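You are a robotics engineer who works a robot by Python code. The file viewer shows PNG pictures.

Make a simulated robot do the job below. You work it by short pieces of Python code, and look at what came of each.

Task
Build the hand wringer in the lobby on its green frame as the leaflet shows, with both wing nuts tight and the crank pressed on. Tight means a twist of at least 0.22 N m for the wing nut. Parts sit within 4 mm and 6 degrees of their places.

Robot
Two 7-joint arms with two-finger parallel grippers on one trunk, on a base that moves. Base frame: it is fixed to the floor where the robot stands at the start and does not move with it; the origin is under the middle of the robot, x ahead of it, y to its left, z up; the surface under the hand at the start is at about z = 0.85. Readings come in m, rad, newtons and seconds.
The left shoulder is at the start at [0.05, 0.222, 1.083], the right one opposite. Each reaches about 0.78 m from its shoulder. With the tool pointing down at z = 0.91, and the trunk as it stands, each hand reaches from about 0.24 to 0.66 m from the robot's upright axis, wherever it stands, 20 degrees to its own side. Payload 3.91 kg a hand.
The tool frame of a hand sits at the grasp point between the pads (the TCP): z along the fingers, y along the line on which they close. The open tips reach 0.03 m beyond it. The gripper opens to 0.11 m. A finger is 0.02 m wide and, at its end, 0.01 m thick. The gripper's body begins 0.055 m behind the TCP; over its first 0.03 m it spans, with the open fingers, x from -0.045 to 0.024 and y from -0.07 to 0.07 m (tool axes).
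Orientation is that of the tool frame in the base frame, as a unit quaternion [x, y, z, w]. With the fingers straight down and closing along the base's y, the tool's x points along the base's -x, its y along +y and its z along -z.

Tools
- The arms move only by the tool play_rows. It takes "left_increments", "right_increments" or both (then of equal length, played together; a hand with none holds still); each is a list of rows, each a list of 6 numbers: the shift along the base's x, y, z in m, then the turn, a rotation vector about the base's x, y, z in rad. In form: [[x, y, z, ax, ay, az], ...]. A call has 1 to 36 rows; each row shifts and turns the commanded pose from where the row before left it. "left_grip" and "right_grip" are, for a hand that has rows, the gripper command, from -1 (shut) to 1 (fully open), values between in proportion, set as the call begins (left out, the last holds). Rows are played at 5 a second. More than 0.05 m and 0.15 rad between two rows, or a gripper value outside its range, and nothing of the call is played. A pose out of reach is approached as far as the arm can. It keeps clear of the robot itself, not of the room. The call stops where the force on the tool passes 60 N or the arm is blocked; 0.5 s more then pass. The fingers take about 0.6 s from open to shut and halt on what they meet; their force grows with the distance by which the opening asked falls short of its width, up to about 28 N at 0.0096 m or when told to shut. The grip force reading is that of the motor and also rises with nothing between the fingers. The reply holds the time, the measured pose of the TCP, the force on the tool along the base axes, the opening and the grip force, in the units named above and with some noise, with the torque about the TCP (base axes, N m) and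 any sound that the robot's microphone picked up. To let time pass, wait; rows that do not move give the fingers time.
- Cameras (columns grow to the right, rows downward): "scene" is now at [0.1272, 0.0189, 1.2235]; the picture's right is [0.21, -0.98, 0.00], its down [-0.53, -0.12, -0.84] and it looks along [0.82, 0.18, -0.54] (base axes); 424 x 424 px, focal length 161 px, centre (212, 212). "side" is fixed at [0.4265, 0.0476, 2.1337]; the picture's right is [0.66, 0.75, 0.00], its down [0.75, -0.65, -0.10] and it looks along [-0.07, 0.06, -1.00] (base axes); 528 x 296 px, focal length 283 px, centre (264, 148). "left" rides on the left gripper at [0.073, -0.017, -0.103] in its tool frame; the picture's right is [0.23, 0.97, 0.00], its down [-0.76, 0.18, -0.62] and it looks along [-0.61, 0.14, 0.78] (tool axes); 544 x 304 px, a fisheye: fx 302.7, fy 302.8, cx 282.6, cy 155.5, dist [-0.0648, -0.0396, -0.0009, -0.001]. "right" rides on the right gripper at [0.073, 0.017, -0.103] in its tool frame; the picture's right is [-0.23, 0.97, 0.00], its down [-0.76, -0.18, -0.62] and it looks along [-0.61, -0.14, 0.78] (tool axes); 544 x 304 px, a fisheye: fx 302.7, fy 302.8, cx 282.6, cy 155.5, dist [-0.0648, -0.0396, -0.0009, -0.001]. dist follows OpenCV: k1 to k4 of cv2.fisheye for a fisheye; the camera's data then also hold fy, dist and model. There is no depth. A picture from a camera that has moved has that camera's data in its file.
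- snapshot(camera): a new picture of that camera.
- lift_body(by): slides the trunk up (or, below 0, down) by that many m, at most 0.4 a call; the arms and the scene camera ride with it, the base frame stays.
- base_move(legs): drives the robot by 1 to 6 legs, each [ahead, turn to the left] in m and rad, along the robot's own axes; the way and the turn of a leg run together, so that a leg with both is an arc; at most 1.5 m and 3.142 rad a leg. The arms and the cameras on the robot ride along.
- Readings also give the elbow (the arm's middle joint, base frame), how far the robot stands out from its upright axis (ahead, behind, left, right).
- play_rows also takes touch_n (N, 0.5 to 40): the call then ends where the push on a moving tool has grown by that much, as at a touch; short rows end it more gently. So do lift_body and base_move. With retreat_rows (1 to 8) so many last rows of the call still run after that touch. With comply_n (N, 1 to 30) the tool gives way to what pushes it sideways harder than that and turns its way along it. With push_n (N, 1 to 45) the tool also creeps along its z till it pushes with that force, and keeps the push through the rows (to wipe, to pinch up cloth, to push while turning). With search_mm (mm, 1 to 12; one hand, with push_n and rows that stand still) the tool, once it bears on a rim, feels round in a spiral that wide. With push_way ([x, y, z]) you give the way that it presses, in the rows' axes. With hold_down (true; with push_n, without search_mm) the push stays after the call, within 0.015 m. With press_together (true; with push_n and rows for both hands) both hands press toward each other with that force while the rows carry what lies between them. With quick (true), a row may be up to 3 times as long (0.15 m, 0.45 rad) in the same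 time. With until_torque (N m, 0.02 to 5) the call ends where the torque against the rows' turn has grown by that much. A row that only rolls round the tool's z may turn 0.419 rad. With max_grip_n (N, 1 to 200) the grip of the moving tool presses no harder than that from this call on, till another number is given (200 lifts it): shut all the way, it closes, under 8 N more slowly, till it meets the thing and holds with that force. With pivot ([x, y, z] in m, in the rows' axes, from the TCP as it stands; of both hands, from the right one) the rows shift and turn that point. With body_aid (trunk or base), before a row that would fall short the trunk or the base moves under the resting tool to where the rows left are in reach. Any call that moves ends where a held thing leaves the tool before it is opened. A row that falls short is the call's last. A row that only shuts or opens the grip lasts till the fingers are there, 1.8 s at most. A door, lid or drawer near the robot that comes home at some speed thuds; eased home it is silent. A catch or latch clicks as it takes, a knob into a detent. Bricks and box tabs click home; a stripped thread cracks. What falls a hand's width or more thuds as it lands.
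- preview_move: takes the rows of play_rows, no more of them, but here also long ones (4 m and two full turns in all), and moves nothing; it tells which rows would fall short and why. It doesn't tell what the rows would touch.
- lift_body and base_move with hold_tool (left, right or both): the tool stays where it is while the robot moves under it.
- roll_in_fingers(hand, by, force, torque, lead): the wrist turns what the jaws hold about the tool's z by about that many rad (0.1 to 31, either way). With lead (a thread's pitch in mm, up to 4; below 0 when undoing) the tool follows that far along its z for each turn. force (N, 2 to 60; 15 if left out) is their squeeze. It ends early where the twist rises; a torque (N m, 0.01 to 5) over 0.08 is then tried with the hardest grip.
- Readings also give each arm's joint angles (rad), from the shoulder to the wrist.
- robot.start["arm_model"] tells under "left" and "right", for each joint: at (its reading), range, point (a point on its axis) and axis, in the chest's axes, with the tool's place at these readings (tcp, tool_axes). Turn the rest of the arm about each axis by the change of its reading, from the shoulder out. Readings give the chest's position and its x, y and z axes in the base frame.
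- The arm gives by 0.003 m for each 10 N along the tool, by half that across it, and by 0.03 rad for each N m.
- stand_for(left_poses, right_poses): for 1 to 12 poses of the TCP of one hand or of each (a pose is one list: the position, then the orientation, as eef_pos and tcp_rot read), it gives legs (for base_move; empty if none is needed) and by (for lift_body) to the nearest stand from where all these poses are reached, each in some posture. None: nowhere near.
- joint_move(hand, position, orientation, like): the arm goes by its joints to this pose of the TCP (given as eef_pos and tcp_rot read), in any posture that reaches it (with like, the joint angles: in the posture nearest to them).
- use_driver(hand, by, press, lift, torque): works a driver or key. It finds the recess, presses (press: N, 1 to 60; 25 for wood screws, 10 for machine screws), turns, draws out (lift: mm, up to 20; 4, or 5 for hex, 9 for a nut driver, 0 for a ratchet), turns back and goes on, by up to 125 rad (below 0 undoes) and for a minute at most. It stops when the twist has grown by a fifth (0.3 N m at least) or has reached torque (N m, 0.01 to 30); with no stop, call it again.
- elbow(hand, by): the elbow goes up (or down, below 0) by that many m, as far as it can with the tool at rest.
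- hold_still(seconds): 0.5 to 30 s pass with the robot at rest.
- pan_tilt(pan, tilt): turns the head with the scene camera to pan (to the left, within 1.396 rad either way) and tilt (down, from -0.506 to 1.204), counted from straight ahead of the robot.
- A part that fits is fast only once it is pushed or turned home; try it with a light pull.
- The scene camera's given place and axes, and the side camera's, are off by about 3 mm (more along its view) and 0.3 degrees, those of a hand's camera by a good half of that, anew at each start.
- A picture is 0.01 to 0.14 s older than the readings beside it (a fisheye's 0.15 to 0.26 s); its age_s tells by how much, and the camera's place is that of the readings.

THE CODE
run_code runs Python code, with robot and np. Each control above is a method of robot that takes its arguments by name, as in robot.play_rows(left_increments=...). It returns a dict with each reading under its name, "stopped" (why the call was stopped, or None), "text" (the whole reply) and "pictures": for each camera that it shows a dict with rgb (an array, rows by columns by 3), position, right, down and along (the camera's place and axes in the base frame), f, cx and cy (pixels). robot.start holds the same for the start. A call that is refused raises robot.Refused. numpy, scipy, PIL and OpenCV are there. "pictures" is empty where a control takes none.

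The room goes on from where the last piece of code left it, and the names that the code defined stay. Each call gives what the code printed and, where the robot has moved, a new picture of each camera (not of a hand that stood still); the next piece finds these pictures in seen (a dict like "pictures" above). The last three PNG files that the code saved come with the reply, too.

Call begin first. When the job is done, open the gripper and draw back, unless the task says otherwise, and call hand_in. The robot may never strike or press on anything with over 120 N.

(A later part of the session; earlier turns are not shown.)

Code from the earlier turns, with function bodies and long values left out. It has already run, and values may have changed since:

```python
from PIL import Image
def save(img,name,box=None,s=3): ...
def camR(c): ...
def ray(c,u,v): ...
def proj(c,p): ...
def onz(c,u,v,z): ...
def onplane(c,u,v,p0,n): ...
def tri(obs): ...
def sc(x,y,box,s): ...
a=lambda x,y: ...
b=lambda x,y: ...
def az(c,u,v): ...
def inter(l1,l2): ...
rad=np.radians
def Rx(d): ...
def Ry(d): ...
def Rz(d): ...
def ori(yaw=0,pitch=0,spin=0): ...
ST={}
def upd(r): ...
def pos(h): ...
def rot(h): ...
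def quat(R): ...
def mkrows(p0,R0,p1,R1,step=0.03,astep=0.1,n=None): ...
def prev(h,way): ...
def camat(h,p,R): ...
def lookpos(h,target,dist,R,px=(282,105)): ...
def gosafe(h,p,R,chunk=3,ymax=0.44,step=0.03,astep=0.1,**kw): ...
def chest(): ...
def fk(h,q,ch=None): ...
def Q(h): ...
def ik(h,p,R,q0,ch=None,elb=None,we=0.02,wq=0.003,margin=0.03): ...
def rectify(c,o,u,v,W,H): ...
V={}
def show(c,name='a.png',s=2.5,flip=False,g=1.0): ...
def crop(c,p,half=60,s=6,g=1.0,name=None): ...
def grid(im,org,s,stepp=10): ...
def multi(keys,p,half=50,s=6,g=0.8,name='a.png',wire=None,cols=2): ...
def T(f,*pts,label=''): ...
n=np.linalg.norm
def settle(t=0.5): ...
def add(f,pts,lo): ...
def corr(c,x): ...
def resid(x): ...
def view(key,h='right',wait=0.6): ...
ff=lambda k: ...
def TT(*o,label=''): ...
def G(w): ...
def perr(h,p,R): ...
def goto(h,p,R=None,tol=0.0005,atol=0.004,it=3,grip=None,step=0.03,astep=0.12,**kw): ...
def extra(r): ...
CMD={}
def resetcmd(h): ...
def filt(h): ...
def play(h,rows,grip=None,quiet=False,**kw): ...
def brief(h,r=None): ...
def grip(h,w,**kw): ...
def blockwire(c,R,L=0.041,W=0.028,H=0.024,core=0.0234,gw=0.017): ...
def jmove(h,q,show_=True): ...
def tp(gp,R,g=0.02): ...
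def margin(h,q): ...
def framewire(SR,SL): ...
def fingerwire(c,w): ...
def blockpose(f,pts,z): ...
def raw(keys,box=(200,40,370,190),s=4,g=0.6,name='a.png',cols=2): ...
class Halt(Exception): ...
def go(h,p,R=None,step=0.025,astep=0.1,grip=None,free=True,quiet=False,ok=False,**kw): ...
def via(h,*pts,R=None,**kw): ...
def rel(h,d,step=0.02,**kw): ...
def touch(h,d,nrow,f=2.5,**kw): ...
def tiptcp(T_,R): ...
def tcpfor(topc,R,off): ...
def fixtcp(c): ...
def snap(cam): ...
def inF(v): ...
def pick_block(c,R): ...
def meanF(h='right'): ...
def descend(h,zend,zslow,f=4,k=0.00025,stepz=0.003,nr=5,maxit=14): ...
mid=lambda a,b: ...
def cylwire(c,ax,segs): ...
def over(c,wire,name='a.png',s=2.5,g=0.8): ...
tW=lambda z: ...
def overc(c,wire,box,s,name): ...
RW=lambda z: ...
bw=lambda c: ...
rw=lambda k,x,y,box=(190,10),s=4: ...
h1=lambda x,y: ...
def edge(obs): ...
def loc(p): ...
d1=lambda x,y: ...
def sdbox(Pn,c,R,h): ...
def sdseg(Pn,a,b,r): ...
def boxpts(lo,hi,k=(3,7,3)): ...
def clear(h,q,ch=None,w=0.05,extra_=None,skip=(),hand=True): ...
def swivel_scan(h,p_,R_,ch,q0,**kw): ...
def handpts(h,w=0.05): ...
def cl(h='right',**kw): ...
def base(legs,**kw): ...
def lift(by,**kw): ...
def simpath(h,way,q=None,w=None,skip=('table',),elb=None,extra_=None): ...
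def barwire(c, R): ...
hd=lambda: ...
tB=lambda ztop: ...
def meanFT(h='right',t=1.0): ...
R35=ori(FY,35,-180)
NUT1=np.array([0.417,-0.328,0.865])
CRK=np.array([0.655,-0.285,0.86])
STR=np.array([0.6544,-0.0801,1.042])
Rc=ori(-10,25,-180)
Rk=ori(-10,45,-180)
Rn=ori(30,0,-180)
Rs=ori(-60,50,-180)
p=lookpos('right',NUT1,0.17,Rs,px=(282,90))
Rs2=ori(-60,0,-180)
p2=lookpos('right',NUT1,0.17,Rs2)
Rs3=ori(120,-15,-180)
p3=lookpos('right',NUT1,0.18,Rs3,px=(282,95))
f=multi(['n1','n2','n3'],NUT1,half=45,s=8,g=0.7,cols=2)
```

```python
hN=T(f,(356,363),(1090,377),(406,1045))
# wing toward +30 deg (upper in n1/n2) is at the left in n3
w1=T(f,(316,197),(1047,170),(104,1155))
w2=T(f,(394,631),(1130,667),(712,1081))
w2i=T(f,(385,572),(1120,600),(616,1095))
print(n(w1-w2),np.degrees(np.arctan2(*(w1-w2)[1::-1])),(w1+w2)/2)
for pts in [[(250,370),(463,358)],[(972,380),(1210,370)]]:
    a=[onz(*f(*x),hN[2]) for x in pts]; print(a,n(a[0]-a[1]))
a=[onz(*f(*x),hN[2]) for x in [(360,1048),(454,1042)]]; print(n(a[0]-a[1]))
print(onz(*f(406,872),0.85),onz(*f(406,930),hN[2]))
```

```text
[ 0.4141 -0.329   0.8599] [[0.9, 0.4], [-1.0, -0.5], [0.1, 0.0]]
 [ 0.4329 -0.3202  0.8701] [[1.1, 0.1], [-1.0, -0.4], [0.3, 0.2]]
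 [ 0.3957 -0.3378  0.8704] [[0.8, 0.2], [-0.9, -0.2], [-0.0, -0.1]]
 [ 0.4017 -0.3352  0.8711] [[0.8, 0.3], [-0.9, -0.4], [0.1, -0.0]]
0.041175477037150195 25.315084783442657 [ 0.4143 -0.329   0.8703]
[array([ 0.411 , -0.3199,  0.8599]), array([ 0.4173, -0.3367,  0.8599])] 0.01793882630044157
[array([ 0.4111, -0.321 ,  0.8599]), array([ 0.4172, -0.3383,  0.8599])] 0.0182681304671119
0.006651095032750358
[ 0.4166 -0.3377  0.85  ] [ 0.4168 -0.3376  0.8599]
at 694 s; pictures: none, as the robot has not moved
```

```python
N1=np.array([0.4142,-0.329,0.85]); Rg=ori(25.3,0,-180)
def RP(phi): return ori(phi,0,-180)
go('right',[N1[0],N1[1],0.92],Rg,grip=G(0.04))
go('right',[N1[0],N1[1],0.887],Rg,step=0.008)
c=view('n4')
def nutwire(p,psi,R=None):
    R=Rz(psi) if R is None else R
    a=np.linspace(0,2*np.pi,25); W=[]
    for r_,z_ in [(0.009,0),(0.009,0.010),(0.0033,0.010)]: W.append(np.c_[r_*np.cos(a),r_*np.sin(a),z_+0*a])
    for s in (1,-1): W.append(np.array([[s*0.014,-0.002,0.021],[s*0.0206,-0.002,0.0203],[s*0.0206,0.002,0.0203],[s*0.014,0.002,0.021],[s*0.014,-0.002,0.021]]))
    return [w@R.T+p for w in W]
f=multi(['n4'],N1+[0,0,0.01],half=60,s=8,g=0.6,cols=1,wire=nutwire(N1,25.3))
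print(c['tcp'])
```

```text
r t 695.2 p [ 0.4135 -0.3289  0.9215] dcmd [-0.6  0.1  1.2] z [ 0.003 -0.003 -1.   ] y [ 0.427 -0.904  0.004] F [0.7, 0.2, -0.8] T [-0.02, -0.01, 0.03] w 0.0403 0.1 elb [0.1813, -0.4675, 1.2113] 
r t 697.1 p [ 0.4142 -0.3287  0.888 ] dcmd [-0.   0.2  0.8] z [ 0.003 -0.003 -1.   ] y [ 0.427 -0.904  0.004] F [0.4, 0.1, 0.0] T [0.01, 0.0, -0.01] w 0.0403 0.1 elb [0.1992, -0.4668, 1.2082] 
[ 0.4129 -0.3285  0.8885]
at 698 s; pictures: scene, right, side, a.png
```

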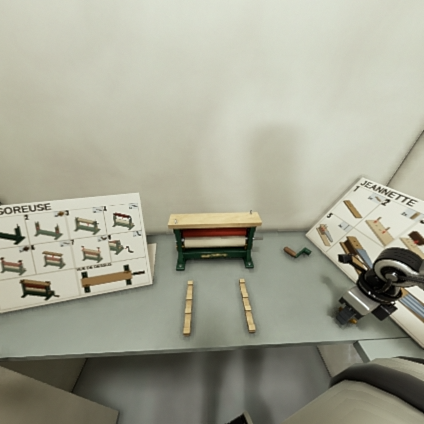

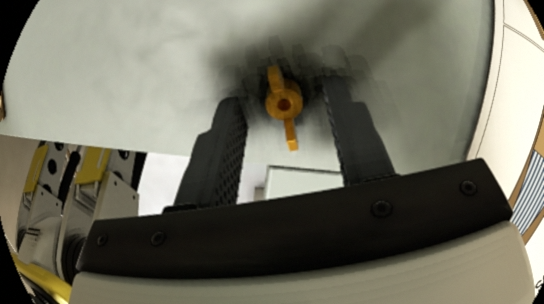

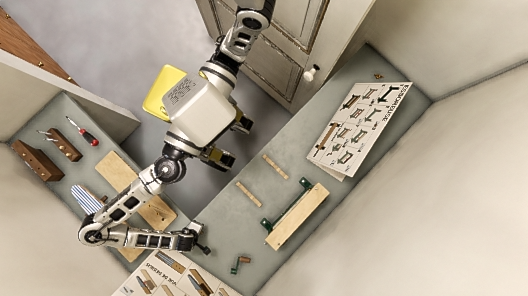

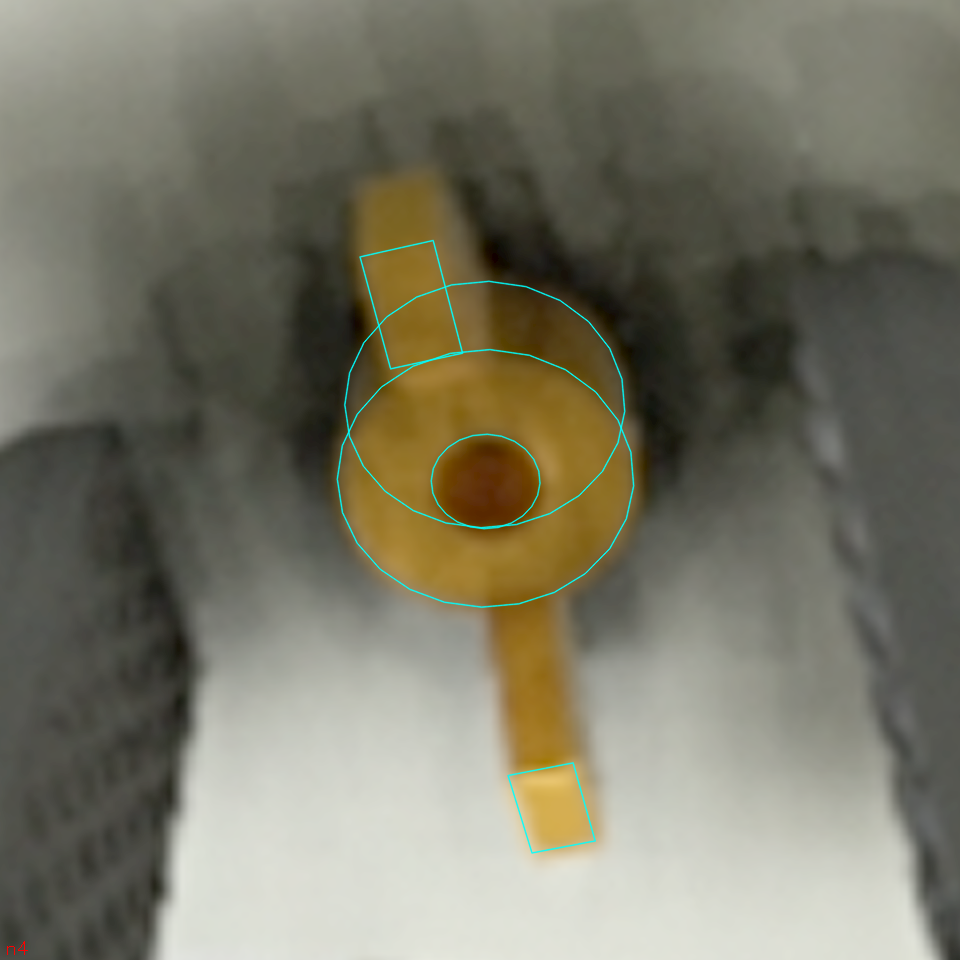

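```python
rel('right',0.0008*Rg[:,0])
st=touch('right',[0,0,-0.001],10,f=2.0); print(st, meanF('right'))
resetcmd('right'); print(CMD['right'][0])
c=view('n5')
f=multi(['n5'],N1+[0,0,0.01],half=60,s=8,g=0.6,cols=1,wire=nutwire(N1,25.3))
print(c['tcp'])
```

```text
r t 698.5 p [ 0.4142 -0.3288  0.8881] dcmd [-0.6 -0.2  0.7] z [ 0.003 -0.003 -1.   ] y [ 0.427 -0.904  0.004] F [-0.2, 0.6, -0.5] T [0.01, -0.03, 0.04] w 0.0403 0.1 elb [0.1992, -0.4668, 1.2082] 
  >> stopped in row 10 (right hand): the force on the tool changed by as much as was asked; the commanded pose now lies on the row's line, as far along as the tool got
r t 701.6 p [ 0.4151 -0.3276  0.8802] dcmd [ 0.  -0.1  0.1] z [ 0.003 -0.003 -1.   ] y [ 0.427 -0.904  0.004] F [-0.5, -0.2, 0.0] T [-0.01, -0.03, -0.01] w 0.0403 0.0 elb [0.2033, -0.4697, 1.2084] 
stopped in row 10 (right hand): the force on the tool changed by as much as was asked; the commanded pose now lies on the row's line, as far along as the tool got [ 0.43 -0.15  0.19]
[ 0.4151 -0.3276  0.8802]
[ 0.4144 -0.3285  0.8806]
at 703 s; pictures: scene, right, side, a.png
```

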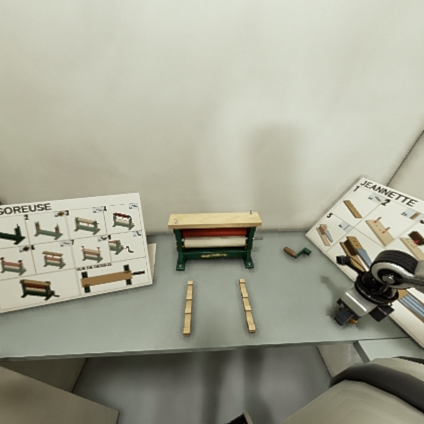

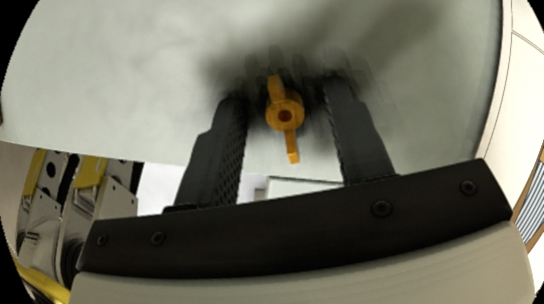

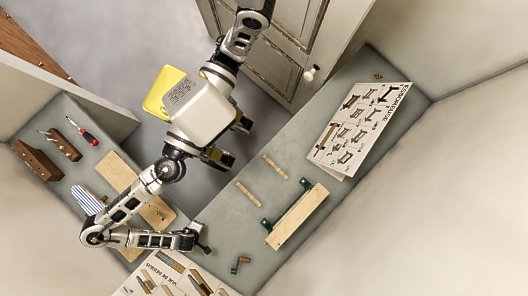

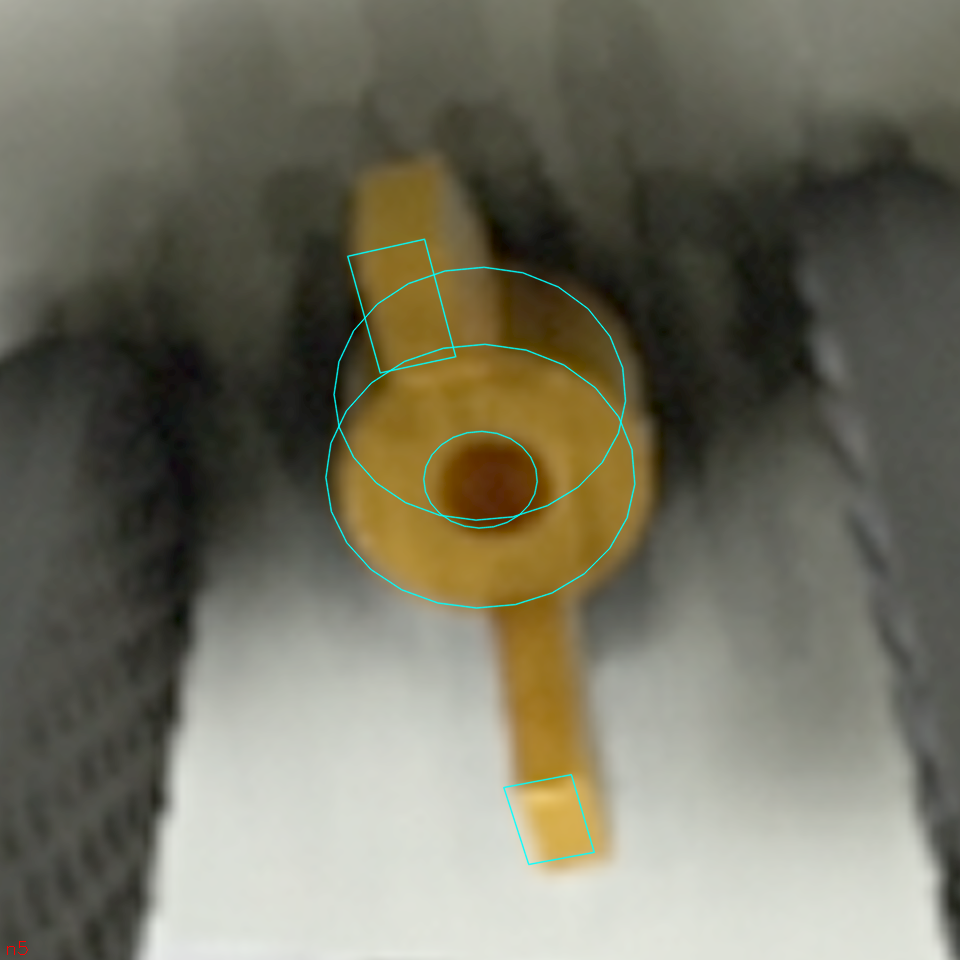

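```python
def intool(c,u,v,zt):
    d=c['R'].T@ray(c,u,v); o=c['R'].T@(c['position']-c['tcp']); return o+d*(zt-o[2])/d[2]
o=intool(*f(496,486),0.0202); print(o*1000)
rel('right',Rg[:,0]*o[0]+Rg[:,1]*o[1]+[0,0,0.0007])
grip('right',0)
print(meanFT())
c=view('n6')
rel('right',[0,0,0.012],step=0.004)
c=view('n7',wait=2.0)
print(meanFT(), ST['right_gripper_width'])
raw(['n5','n6','n7'],box=(230,60,340,180),s=5,g=0.6,cols=3)
```

```text
[-0.7025  1.2087 20.2   ]
r t 703.8 p [ 0.4141 -0.3301  0.8799] dcmd [-0.4 -0.6 -0.5] z [ 0.003 -0.003 -1.   ] y [ 0.427 -0.904  0.004] F [0.1, 0.2, 0.4] T [0.03, 0.01, 0.02] w 0.0403 0.1 elb [0.2017, -0.4705, 1.2087] 
  >> left_mean force: [-0.15, -0.07, -0.07] | right_mean force: [-0.24, 0.07, -0.25]
r t 705.0 p [ 0.4141 -0.3301  0.8798] dcmd [-0.4 -0.6 -0.6] z [ 0.003 -0.003 -1.   ] y [ 0.427 -0.904  0.004] F [0.7, 0.1, -1.1] T [-0.01, -0.04, 0.01] w 0.0169 27.5 elb [0.2017, -0.4705, 1.2087] 
  >> left_mean force: [0.07, 0.21, -0.19] | right_mean force: [0.0, -0.38, -0.04]
(array([ 0.  , -0.38, -0.04]), array([0.0133, 0.0233, 0.0033]))
r t 709.3 p [ 0.4132 -0.3297  0.8906] dcmd [-0.9 -0.1 -1.2] z [ 0.001 -0.004 -1.   ] y [ 0.427 -0.904  0.004] F [-0.3, 0.4, -0.4] T [-0.03, -0.01, 0.03] w 0.0169 27.7 elb [0.1947, -0.4712, 1.2102] 
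  >> left_mean force: [0.0, -0.04, -0.09] | right_mean force: [-0.02, 0.05, -0.28]
(array([-0.02,  0.05, -0.28]), array([-0.01  , -0.0067, -0.0033])) 0.0169
at 713 s; pictures: scene, right, side, a.png
```

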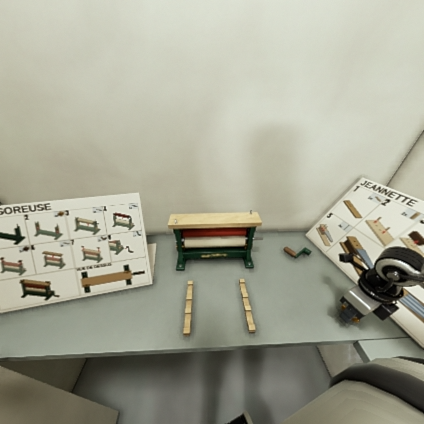

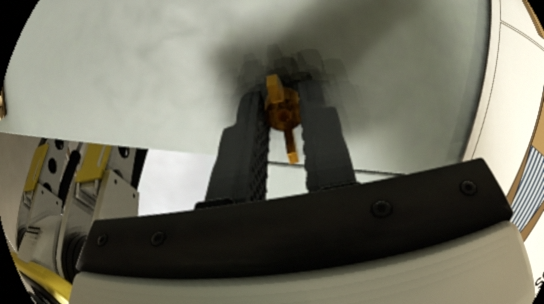

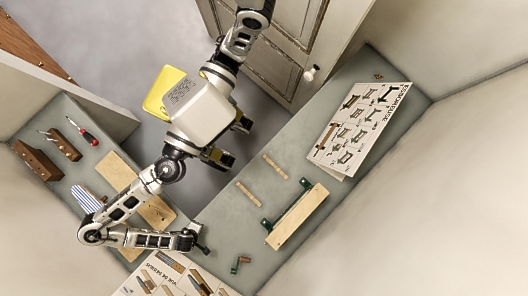

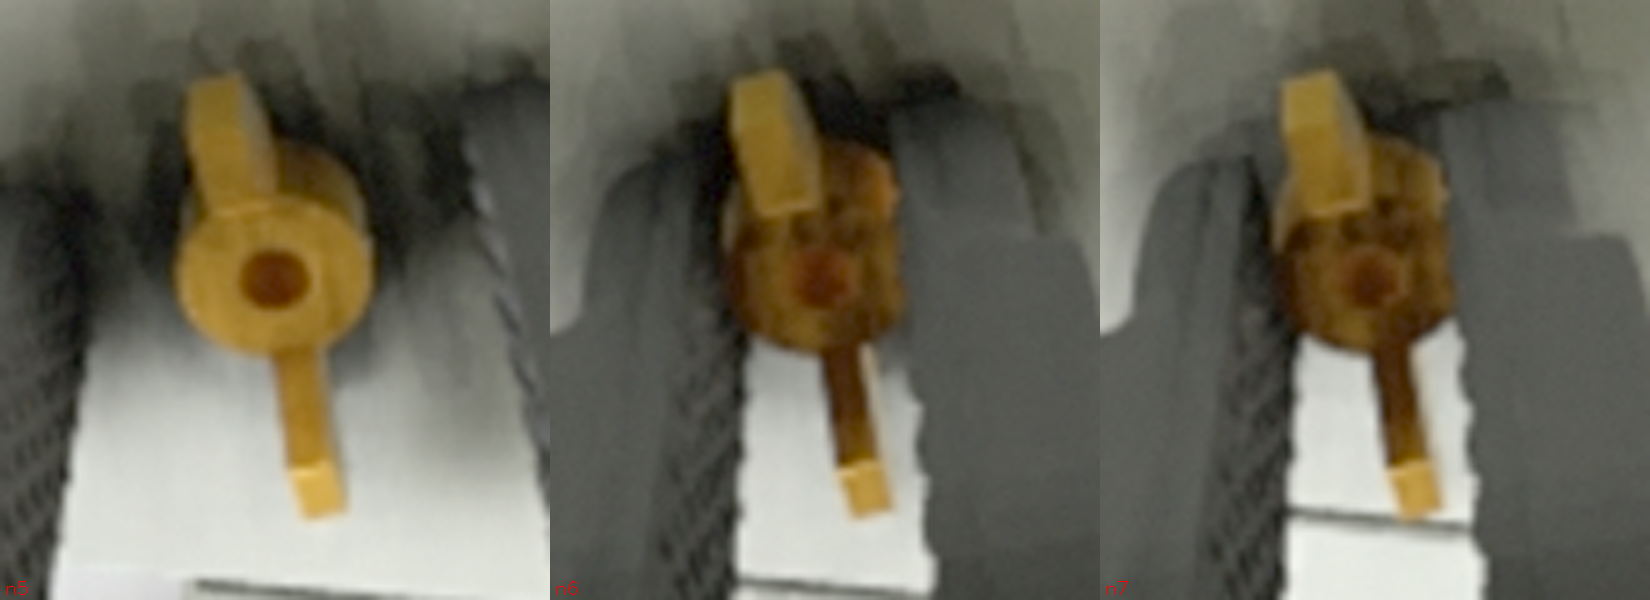

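```python
print(intool(V['n7'],283.2,115.6,0.0205)*1000)
ZT=STR[2]+0.0305
way=[([0.414,-0.329,0.93],Rg),([0.52,-0.28,1.02],RP(60)),([0.57,-0.2,1.11],RP(120)),([STR[0],STR[1],1.11],RP(150)),([STR[0],STR[1],ZT+0.01],RP(210))]
q=simpath('right',way)
for phi in [220,215,210,180,120,90,70,60,50]:
    qq,e1,e2=ik('right',np.array([STR[0],STR[1],ZT-0.005]),RP(phi),q); print(phi,qq.round(2),round(e1,4),round(e2,4),clear('right',qq,skip=('table','frame'))[:2]); q=qq
prev('right',way)
```

```text
[-0.8885  0.5129 20.5   ]
[ 0.414 -0.329  0.93 ] err 0.0 elb [ 0.18 -0.47  1.21] lim 4 0.21 worst (0.106, 'leaflet2', 'hand') end [(0.113, 'leaflet2', 'hand'), (0.204, 'frame', 'hand'), (0.262, 'wallB', 'hand')]
[ 0.52 -0.28  1.02] err 0.0 elb [ 0.29 -0.46  1.2 ] lim 6 0.41 worst (0.115, 'frame', 'hand') end [(0.115, 'frame', 'hand'), (0.143, 'leaflet2', 'elbow'), (0.172, 'wallB', 'hand')]
[ 0.57 -0.2   1.11] err 0.0 elb [ 0.39 -0.41  1.22] lim 6 0.17 worst (0.085, 'frame', 'hand') end [(0.085, 'frame', 'hand'), (0.139, 'wallB', 'hand'), (0.164, 'leaflet2', 'elbow')]
[ 0.654 -0.08   1.11 ] err 0.0 elb [ 0.47 -0.3   1.24] lim 6 0.23 worst (0.035, 'frame', 'hand') end [(0.035, 'frame', 'hand'), (0.051, 'wallB', 'wrist'), (0.243, 'leaflet2', 'elbow')]
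[ 0.654 -0.08   1.082] err 0.0 elb [ 0.47 -0.3   1.23] lim 6 0.28 worst (0.007, 'frame', 'hand') end [(0.007, 'frame', 'hand'), (0.051, 'wallB', 'wrist'), (0.234, 'leaflet2', 'elbow')]
220 [ 1.65  0.92 -1.51  1.47 -1.54  1.69 -2.88] 0.0 0.0 [(0.051, 'wallB', 'wrist'), (0.23, 'leaflet2', 'elbow')]
215 [ 1.65  0.92 -1.51  1.47 -1.54  1.69 -2.79] 0.0 0.0 [(0.051, 'wallB', 'wrist'), (0.23, 'leaflet2', 'elbow')]
210 [ 1.65  0.92 -1.51  1.47 -1.54  1.69 -2.71] 0.0 0.0 [(0.051, 'wallB', 'wrist'), (0.23, 'leaflet2', 'elbow')]
180 [ 1.65  0.92 -1.52  1.47 -1.53  1.69 -2.18] 0.0 0.0001 [(0.051, 'wallB', 'wrist'), (0.231, 'leaflet2', 'elbow')]
120 [ 1.66  0.92 -1.53  1.47 -1.53  1.69 -1.14] 0.0 0.0001 [(0.044, 'wallB', 'hand'), (0.231, 'leaflet2', 'elbow')]
90 [ 1.66  0.92 -1.53  1.47 -1.53  1.68 -0.61] 0.0 0.0001 [(0.048, 'wallB', 'hand'), (0.231, 'leaflet2', 'elbow')]
70 [ 1.66  0.92 -1.54  1.47 -1.52  1.68 -0.26] 0.0 0.0 [(0.033, 'wallB', 'hand'), (0.232, 'leaflet2', 'elbow')]
60 [ 1.67  0.92 -1.54  1.47 -1.52  1.68 -0.09] 0.0 0.0 [(0.021, 'wallB', 'hand'), (0.232, 'leaflet2', 'elbow')]
50 [ 1.67  0.92 -1.54  1.47 -1.52  1.68  0.08] 0.0 0.0 [(0.011, 'wallB', 'hand'), (0.232, 'leaflet2', 'elbow')]
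14 rows: every row is in reach
at 713 s; pictures: scene, side
```

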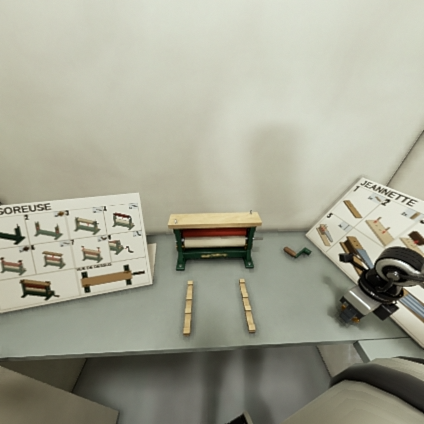

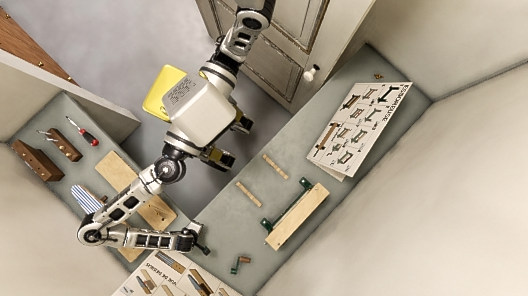

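```python
for p_,R_ in way[:4]: go('right',p_,R_,free=False,quiet=True)
go('right',[STR[0],STR[1],ZT+0.022],RP(120)); view('t1')
go('right',[STR[0],STR[1],ZT+0.022],RP(210),astep=0.14); view('t2')
print(Q('right'))
raw(['t1','t2'],box=(220,30,350,180),s=6,g=0.7,cols=2)
for k in ['t1','t2']: print(proj(V[k],STR),V[k]['tcp'])
```

```text
r t 722.8 p [ 0.6535 -0.0794  1.0961] dcmd [-0.7  0.5  1.2] z [-0.001 -0.006 -1.   ] y [ 0.867  0.498 -0.004] F [-0.6, -0.4, -0.8] T [0.02, 0.02, 0.02] w 0.0169 28.1 elb [0.4786, -0.2965, 1.2286] 
r t 726.7 p [ 0.6537 -0.0813  1.0945] dcmd [-0.6 -1.   0. ] z [ 0.001 -0.002 -1.   ] y [-0.499  0.867 -0.002] F [0.5, -0.6, 0.3] T [0.02, 0.02, -0.01] w 0.0169 27.8 elb [0.4756, -0.3022, 1.2287] 
[ 1.653  0.906 -1.44   1.461 -1.545  1.772 -2.704]
[285.1195  86.4574] [ 0.6525 -0.0792  1.095 ]
[284.1778  87.8058] [ 0.6531 -0.0815  1.094 ]
at 727 s; pictures: scene, right, side, a.png
```

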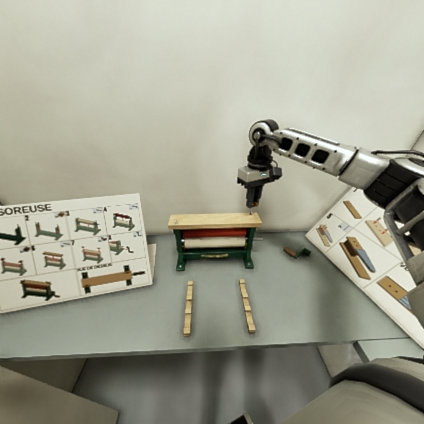

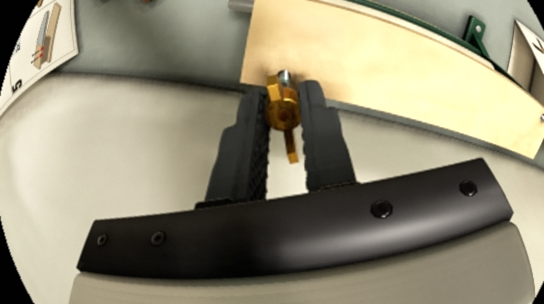

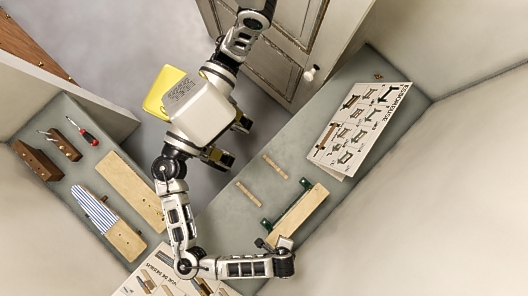

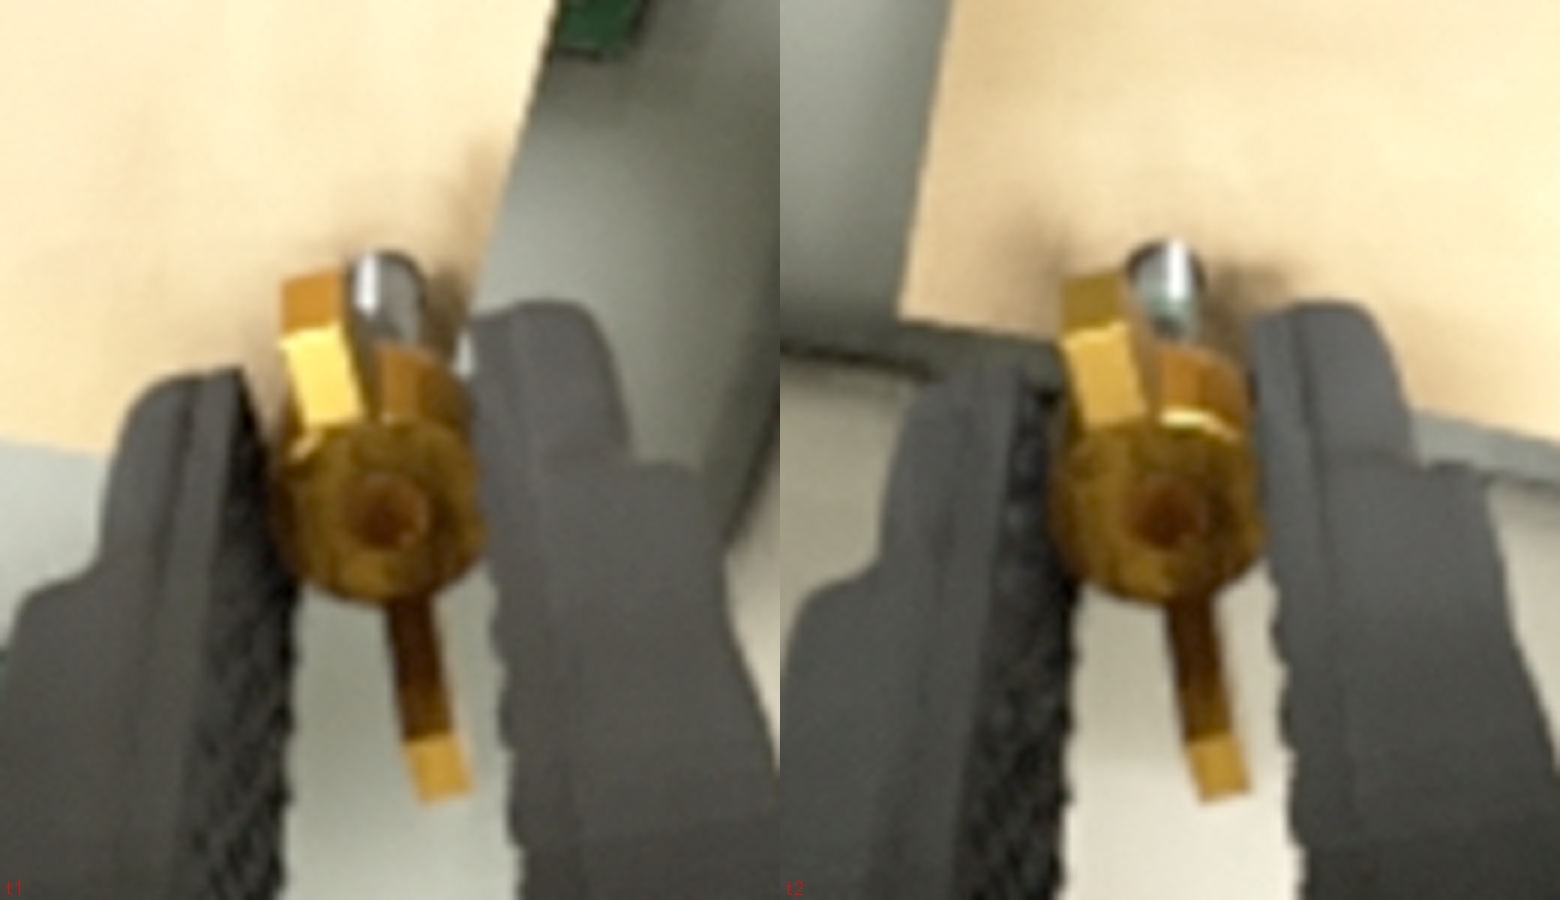

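```python
def rawclick(keys,box,s,cols):
    W=(box[2]-box[0])*s; H=(box[3]-box[1])*s
    def f(x,y):
        i=int(x//W)+cols*int(y//H); return (V[keys[i]],box[0]+((x%W)-(s-1)/2)/s,box[1]+((y%H)-(s-1)/2)/s)
    return f
f=rawclick(['t1','t2'],(220,30,350,180),6,2)
print('hole',intool(*f(386,512),0.0205)*1000,intool(*f(1166,512),0.0205)*1000)
print('wingtips',intool(*f(308,335),0.010)*1000,intool(*f(447,797),0.010)*1000)
print('stud base',intool(*f(386,286),0.0641)*1000,intool(*f(1166,277),0.0641)*1000)
print('stud tip',intool(*f(388,335),0.0525)*1000,intool(*f(1171,328),0.0525)*1000)
def cw(p,r,z0,z1):
    a=np.linspace(0,2*np.pi,25); return [np.c_[p[0]+r*np.cos(a),p[1]+r*np.sin(a),z+0*a] for z in (z0,z1)]
ims=[]
for k in ['t1','t2']:
    c=V[k]; p=c['tcp']+c['R']@np.array([-0.0009,0.0005,0.0305])
    W=nutwire(p,0,c['R']@np.diag([1,-1,-1]))+cw(p,0.003,c['tcp'][2]-0.0641,c['tcp'][2]-0.0535)
    multi([k],p,half=40,s=10,g=0.7,cols=1,wire=W,name='t.png'); ims.append(np.array(Image.open('t.png')))
Image.fromarray(np.hstack(ims)).save('a.png'); import os; os.remove('t.png')
```

```text
hole [-0.6038  0.9249 20.5   ] [-0.6023  0.9241 20.5   ]
wingtips [20.3776  0.424  10.    ] [-21.1892   1.0463  10.    ]
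stud base [-0.5958  1.1215 64.1   ] [ 0.3683  1.3434 64.1   ]
stud tip [-0.5625  1.2671 52.5   ] [ 0.0871  1.7008 52.5   ]
at 727 s; pictures: a.png
```

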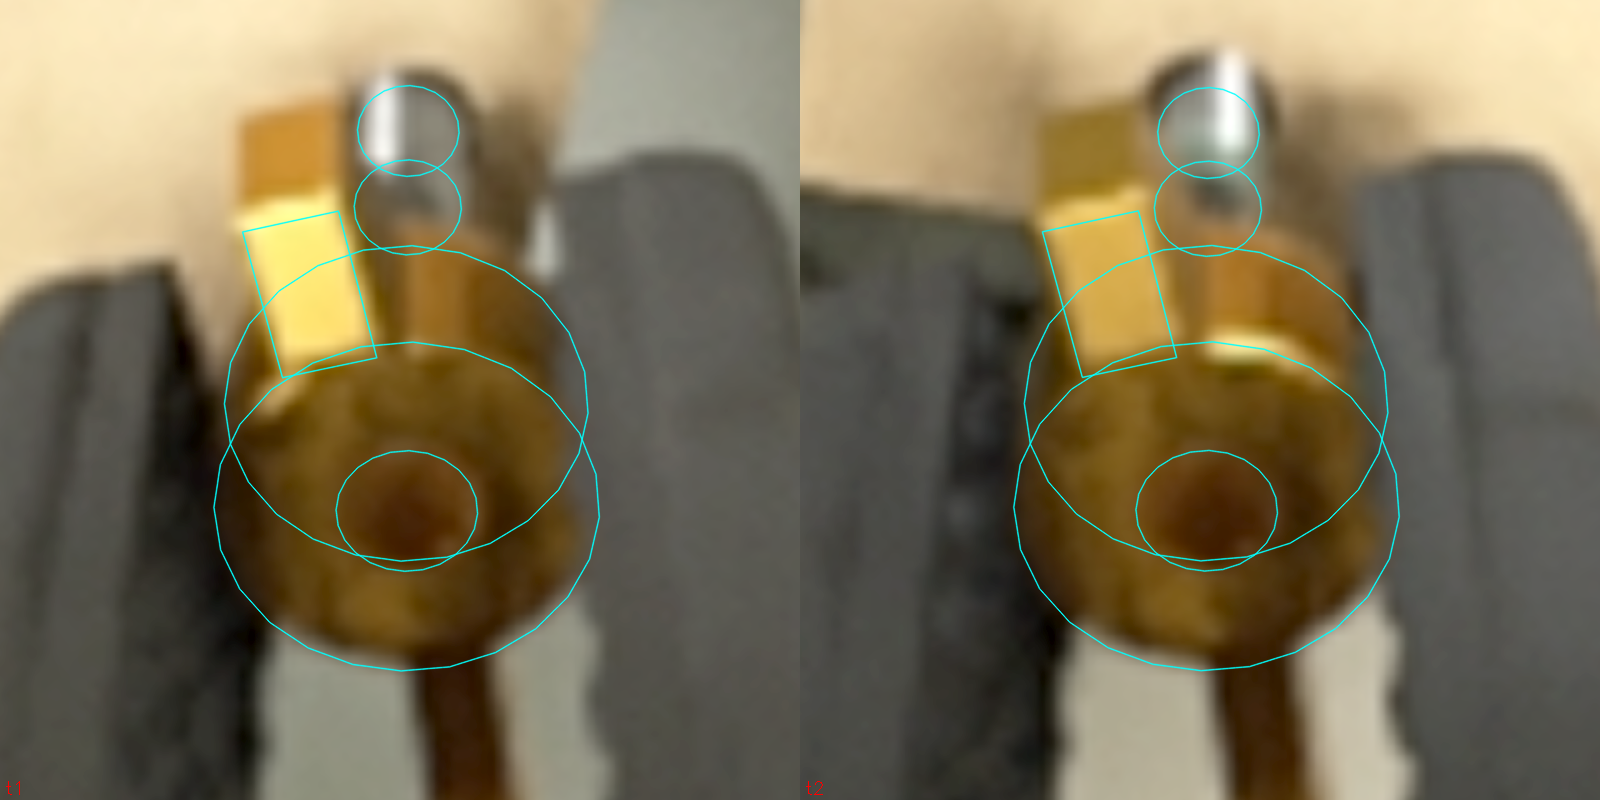

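```python
R=CMD['right'][1]
rel('right',R[:,0]*0.0003+R[:,1]*0.0006+[0,0,-0.016],step=0.006)
view('t3')
for i in range(3):
    st=touch('right',[0,0,-0.001],6,f=2.0); print(meanFT())
    if st: break
view('t4')
raw(['t3','t4'],box=(220,30,350,180),s=6,g=0.7,cols=2)
```

```text
r t 728.7 p [ 0.6543 -0.0797  1.0802] dcmd [0.5 0.2 1.4] z [ 0.002 -0.001 -1.   ] y [-0.496  0.868 -0.002] F [0.0, -0.4, -0.4] T [0.06, 0.01, 0.03] w 0.0169 27.8 elb [0.4762, -0.302, 1.2212] 
r t 731.3 p [ 0.6537 -0.0794  1.0731] dcmd [-0.1  0.5  0.3] z [ 0.002 -0.001 -1.   ] y [-0.496  0.868 -0.002] F [-0.5, -0.1, 0.3] T [0.0, 0.02, -0.02] w 0.0169 28.1 elb [0.4748, -0.3, 1.2195] 
  >> left_mean force: [-0.11, -0.05, -0.26] | right_mean force: [-0.03, -0.01, -0.45]
(array([-0.03, -0.01, -0.45]), array([ 0.    ,  0.0033, -0.0067]))
r t 735.5 p [ 0.6539 -0.0793  1.0677] dcmd [0.1 0.6 0.9] z [ 0.001 -0.002 -1.   ] y [-0.495  0.869 -0.002] F [0.1, -0.1, -0.4] T [0.02, 0.04, 0.01] w 0.0169 28.0 elb [0.4755, -0.3012, 1.2161] 
  >> left_mean force: [-0.14, -0.11, -0.06] | right_mean force: [0.13, -0.21, -0.33]
(array([ 0.13, -0.21, -0.33]), array([0.01  , 0.    , 0.0067]))
  >> stopped in row 4 (right hand): the force on the tool changed by as much as was asked; the commanded pose now lies on the row's line, as far along as the tool got
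r t 739.4 p [ 0.6534 -0.0795  1.0656] dcmd [0. 0. 0.] z [ 0.001 -0.002 -1.   ] y [-0.495  0.869 -0.002] F [0.8, -0.3, 0.1] T [0.03, 0.0, -0.03] w 0.0169 27.8 elb [0.4765, -0.3015, 1.2159] 
  >> left_mean force: [-0.24, 0.2, -0.08] | right_mean force: [0.39, -0.3, -0.54]
(array([ 0.39, -0.3 , -0.54]), array([-0.0067, -0.0233, -0.0067]))
at 742 s; pictures: scene, right, side, a.png
```

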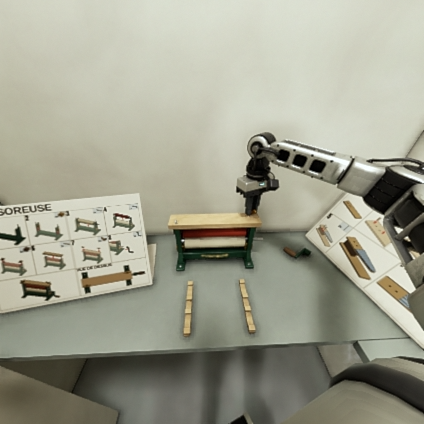

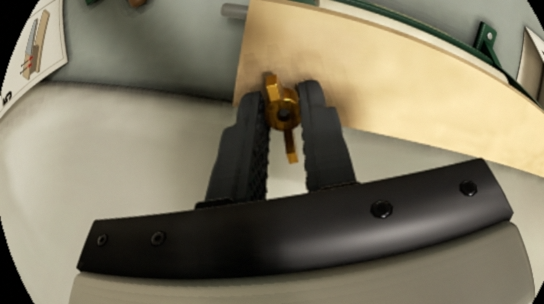

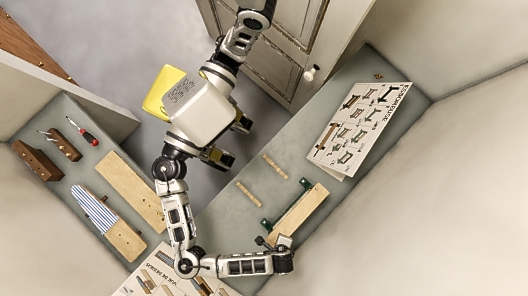

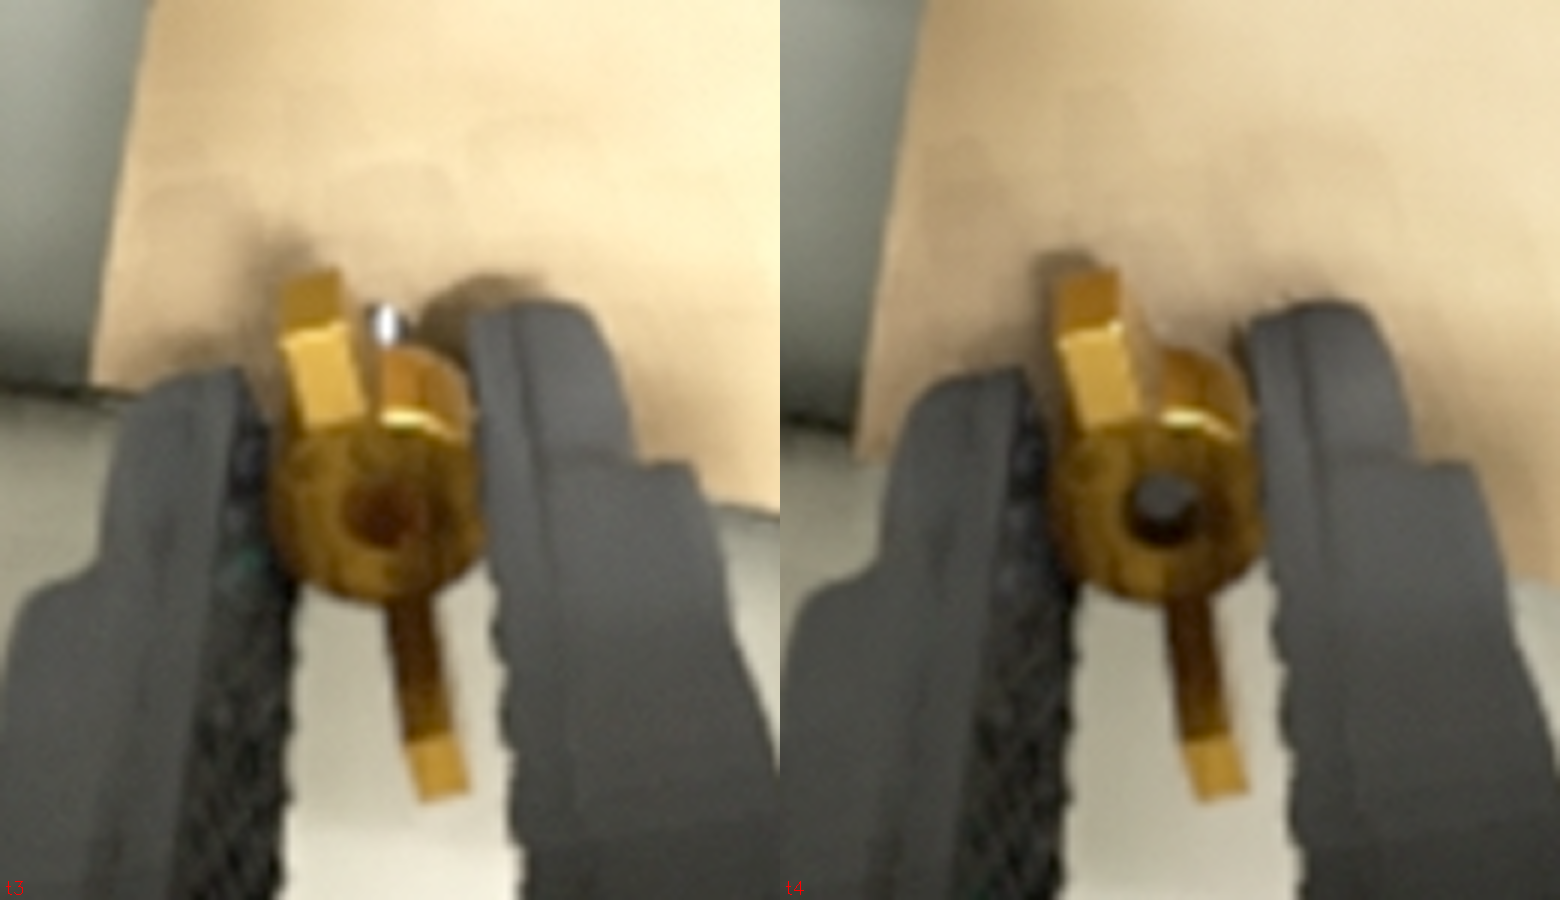

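```python
def phi_(): 
    x=CMD['right'][1][:,0]; a=np.degrees(np.arctan2(x[1],x[0])); return a if a>-110 else a+360
def FT(t=1.0,k=3):
    r=play('right',[[0]*6]*int(t*5),quiet=True) if False else upd(robot.hold_still(seconds=t))
    Ts=[r['right_wrist_torque']]; F=np.array(r.get('right_mean force',r['right_wrist_force']),float)
    for i in range(k-1): Ts.append(settle()['right_wrist_torque'])
    return F.round(2),np.mean(Ts,0).round(3)
def turn(deg,dz=0,astep=0.15,**kw):
    k=int(np.ceil(abs(rad(deg))/astep)); r=play('right',[[0,0,dz/k,0,0,rad(deg)/k]]*k,quiet=True,**kw); return r
for i in range(4):
    play('right',[[0,0,-0.0005,0,0,0]],quiet=True); F,Tq=FT(); print(CMD['right'][0],F,Tq)
    if F[2]>2: break
for i in range(3):
    r=turn(-48,dz=-0.00013,astep=0.12,until_torque=0.15); F,Tq=FT(); print(round(phi_(),1),pos('right'),F,Tq,r['stopped'])
    if r['stopped']: break
cl(skip=('frame',))
view('t5'); raw(['t4','t5'],box=(220,30,350,180),s=6,g=0.7,cols=2)
```

```text
[ 0.6534 -0.0795  1.0651] [ 0.68 -0.47 -0.42] [ 0.007 -0.01  -0.003]
[ 0.6534 -0.0795  1.0646] [-0.06 -2.36  0.34] [ 0.007  0.007 -0.007]
[ 0.6534 -0.0795  1.0641] [-2.46 -3.04  2.04] [-0.007  0.007  0.003]
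161.7 [ 0.6534 -0.0794  1.0655] [ 2.99 -0.86  2.01] [-0.037  0.023  0.02 ] None
113.7 [ 0.6535 -0.0793  1.0653] [0.21 0.31 0.29] [-0.007  0.01  -0.027] None
65.7 [ 0.6536 -0.0793  1.0652] [ 3.09 -0.37  2.16] [-0.02   0.027 -0.003] None
clear [(0.028, 'wallB', 'hand'), (0.185, 'table', 'hand'), (0.226, 'leaflet2', 'elbow')]
at 761 s; pictures: scene, right, side, a.png
```

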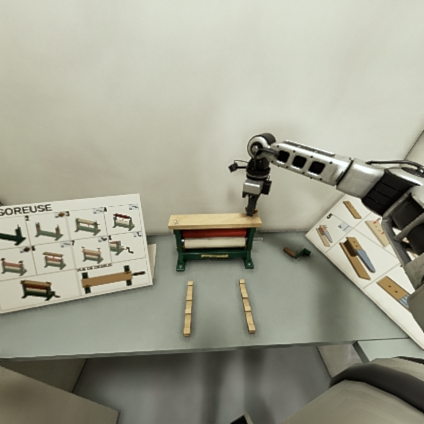

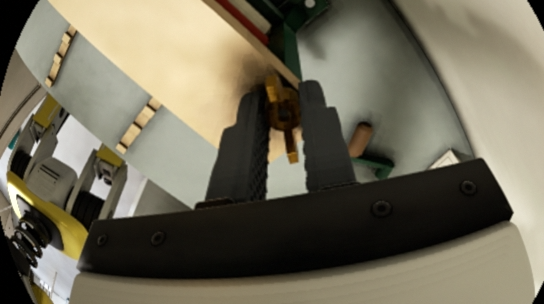

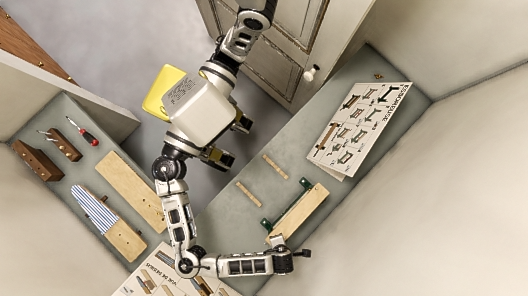

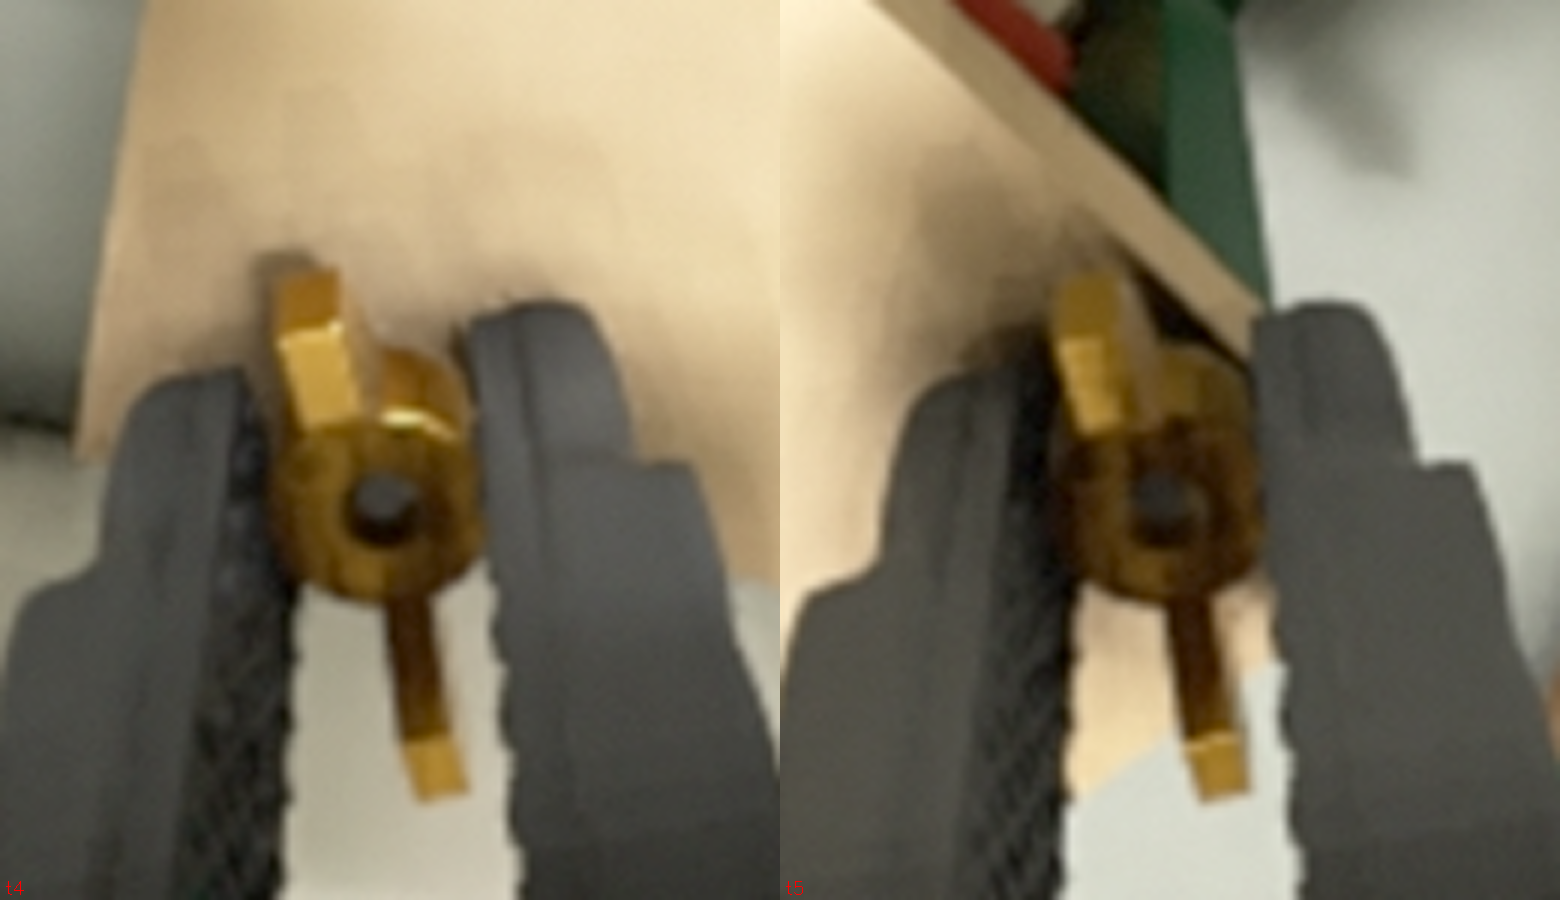

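```python
z0=CMD['right'][0][2]
for i in range(6):
    play('right',[[0,0,0.0006,0,0,0]],quiet=True); F,Tq=FT(0.6); print(CMD['right'][0],pos('right'),F,Tq)
    if F[2]<-2.5: break
view('t6'); raw(['t5','t6'],box=(220,30,350,180),s=6,g=0.7,cols=2)
```

```text
[ 0.6534 -0.0795  1.0643] [ 0.6536 -0.0793  1.0652] [ 3.52 -0.34  2.24] [-0.013  0.02   0.02 ]
[ 0.6534 -0.0795  1.0649] [ 0.6536 -0.0793  1.0652] [ 2.94 -0.42  0.05] [ 0.007 -0.02   0.   ]
[ 0.6534 -0.0795  1.0655] [ 0.6537 -0.0793  1.0652] [-0.77  0.14 -2.28] [ 0.01   0.007 -0.037]
[ 0.6534 -0.0795  1.0661] [ 0.6537 -0.0793  1.0652] [-1.07 -0.12 -2.71] [ 0.01   0.    -0.023]
at 770 s; pictures: scene, side, a.png
```

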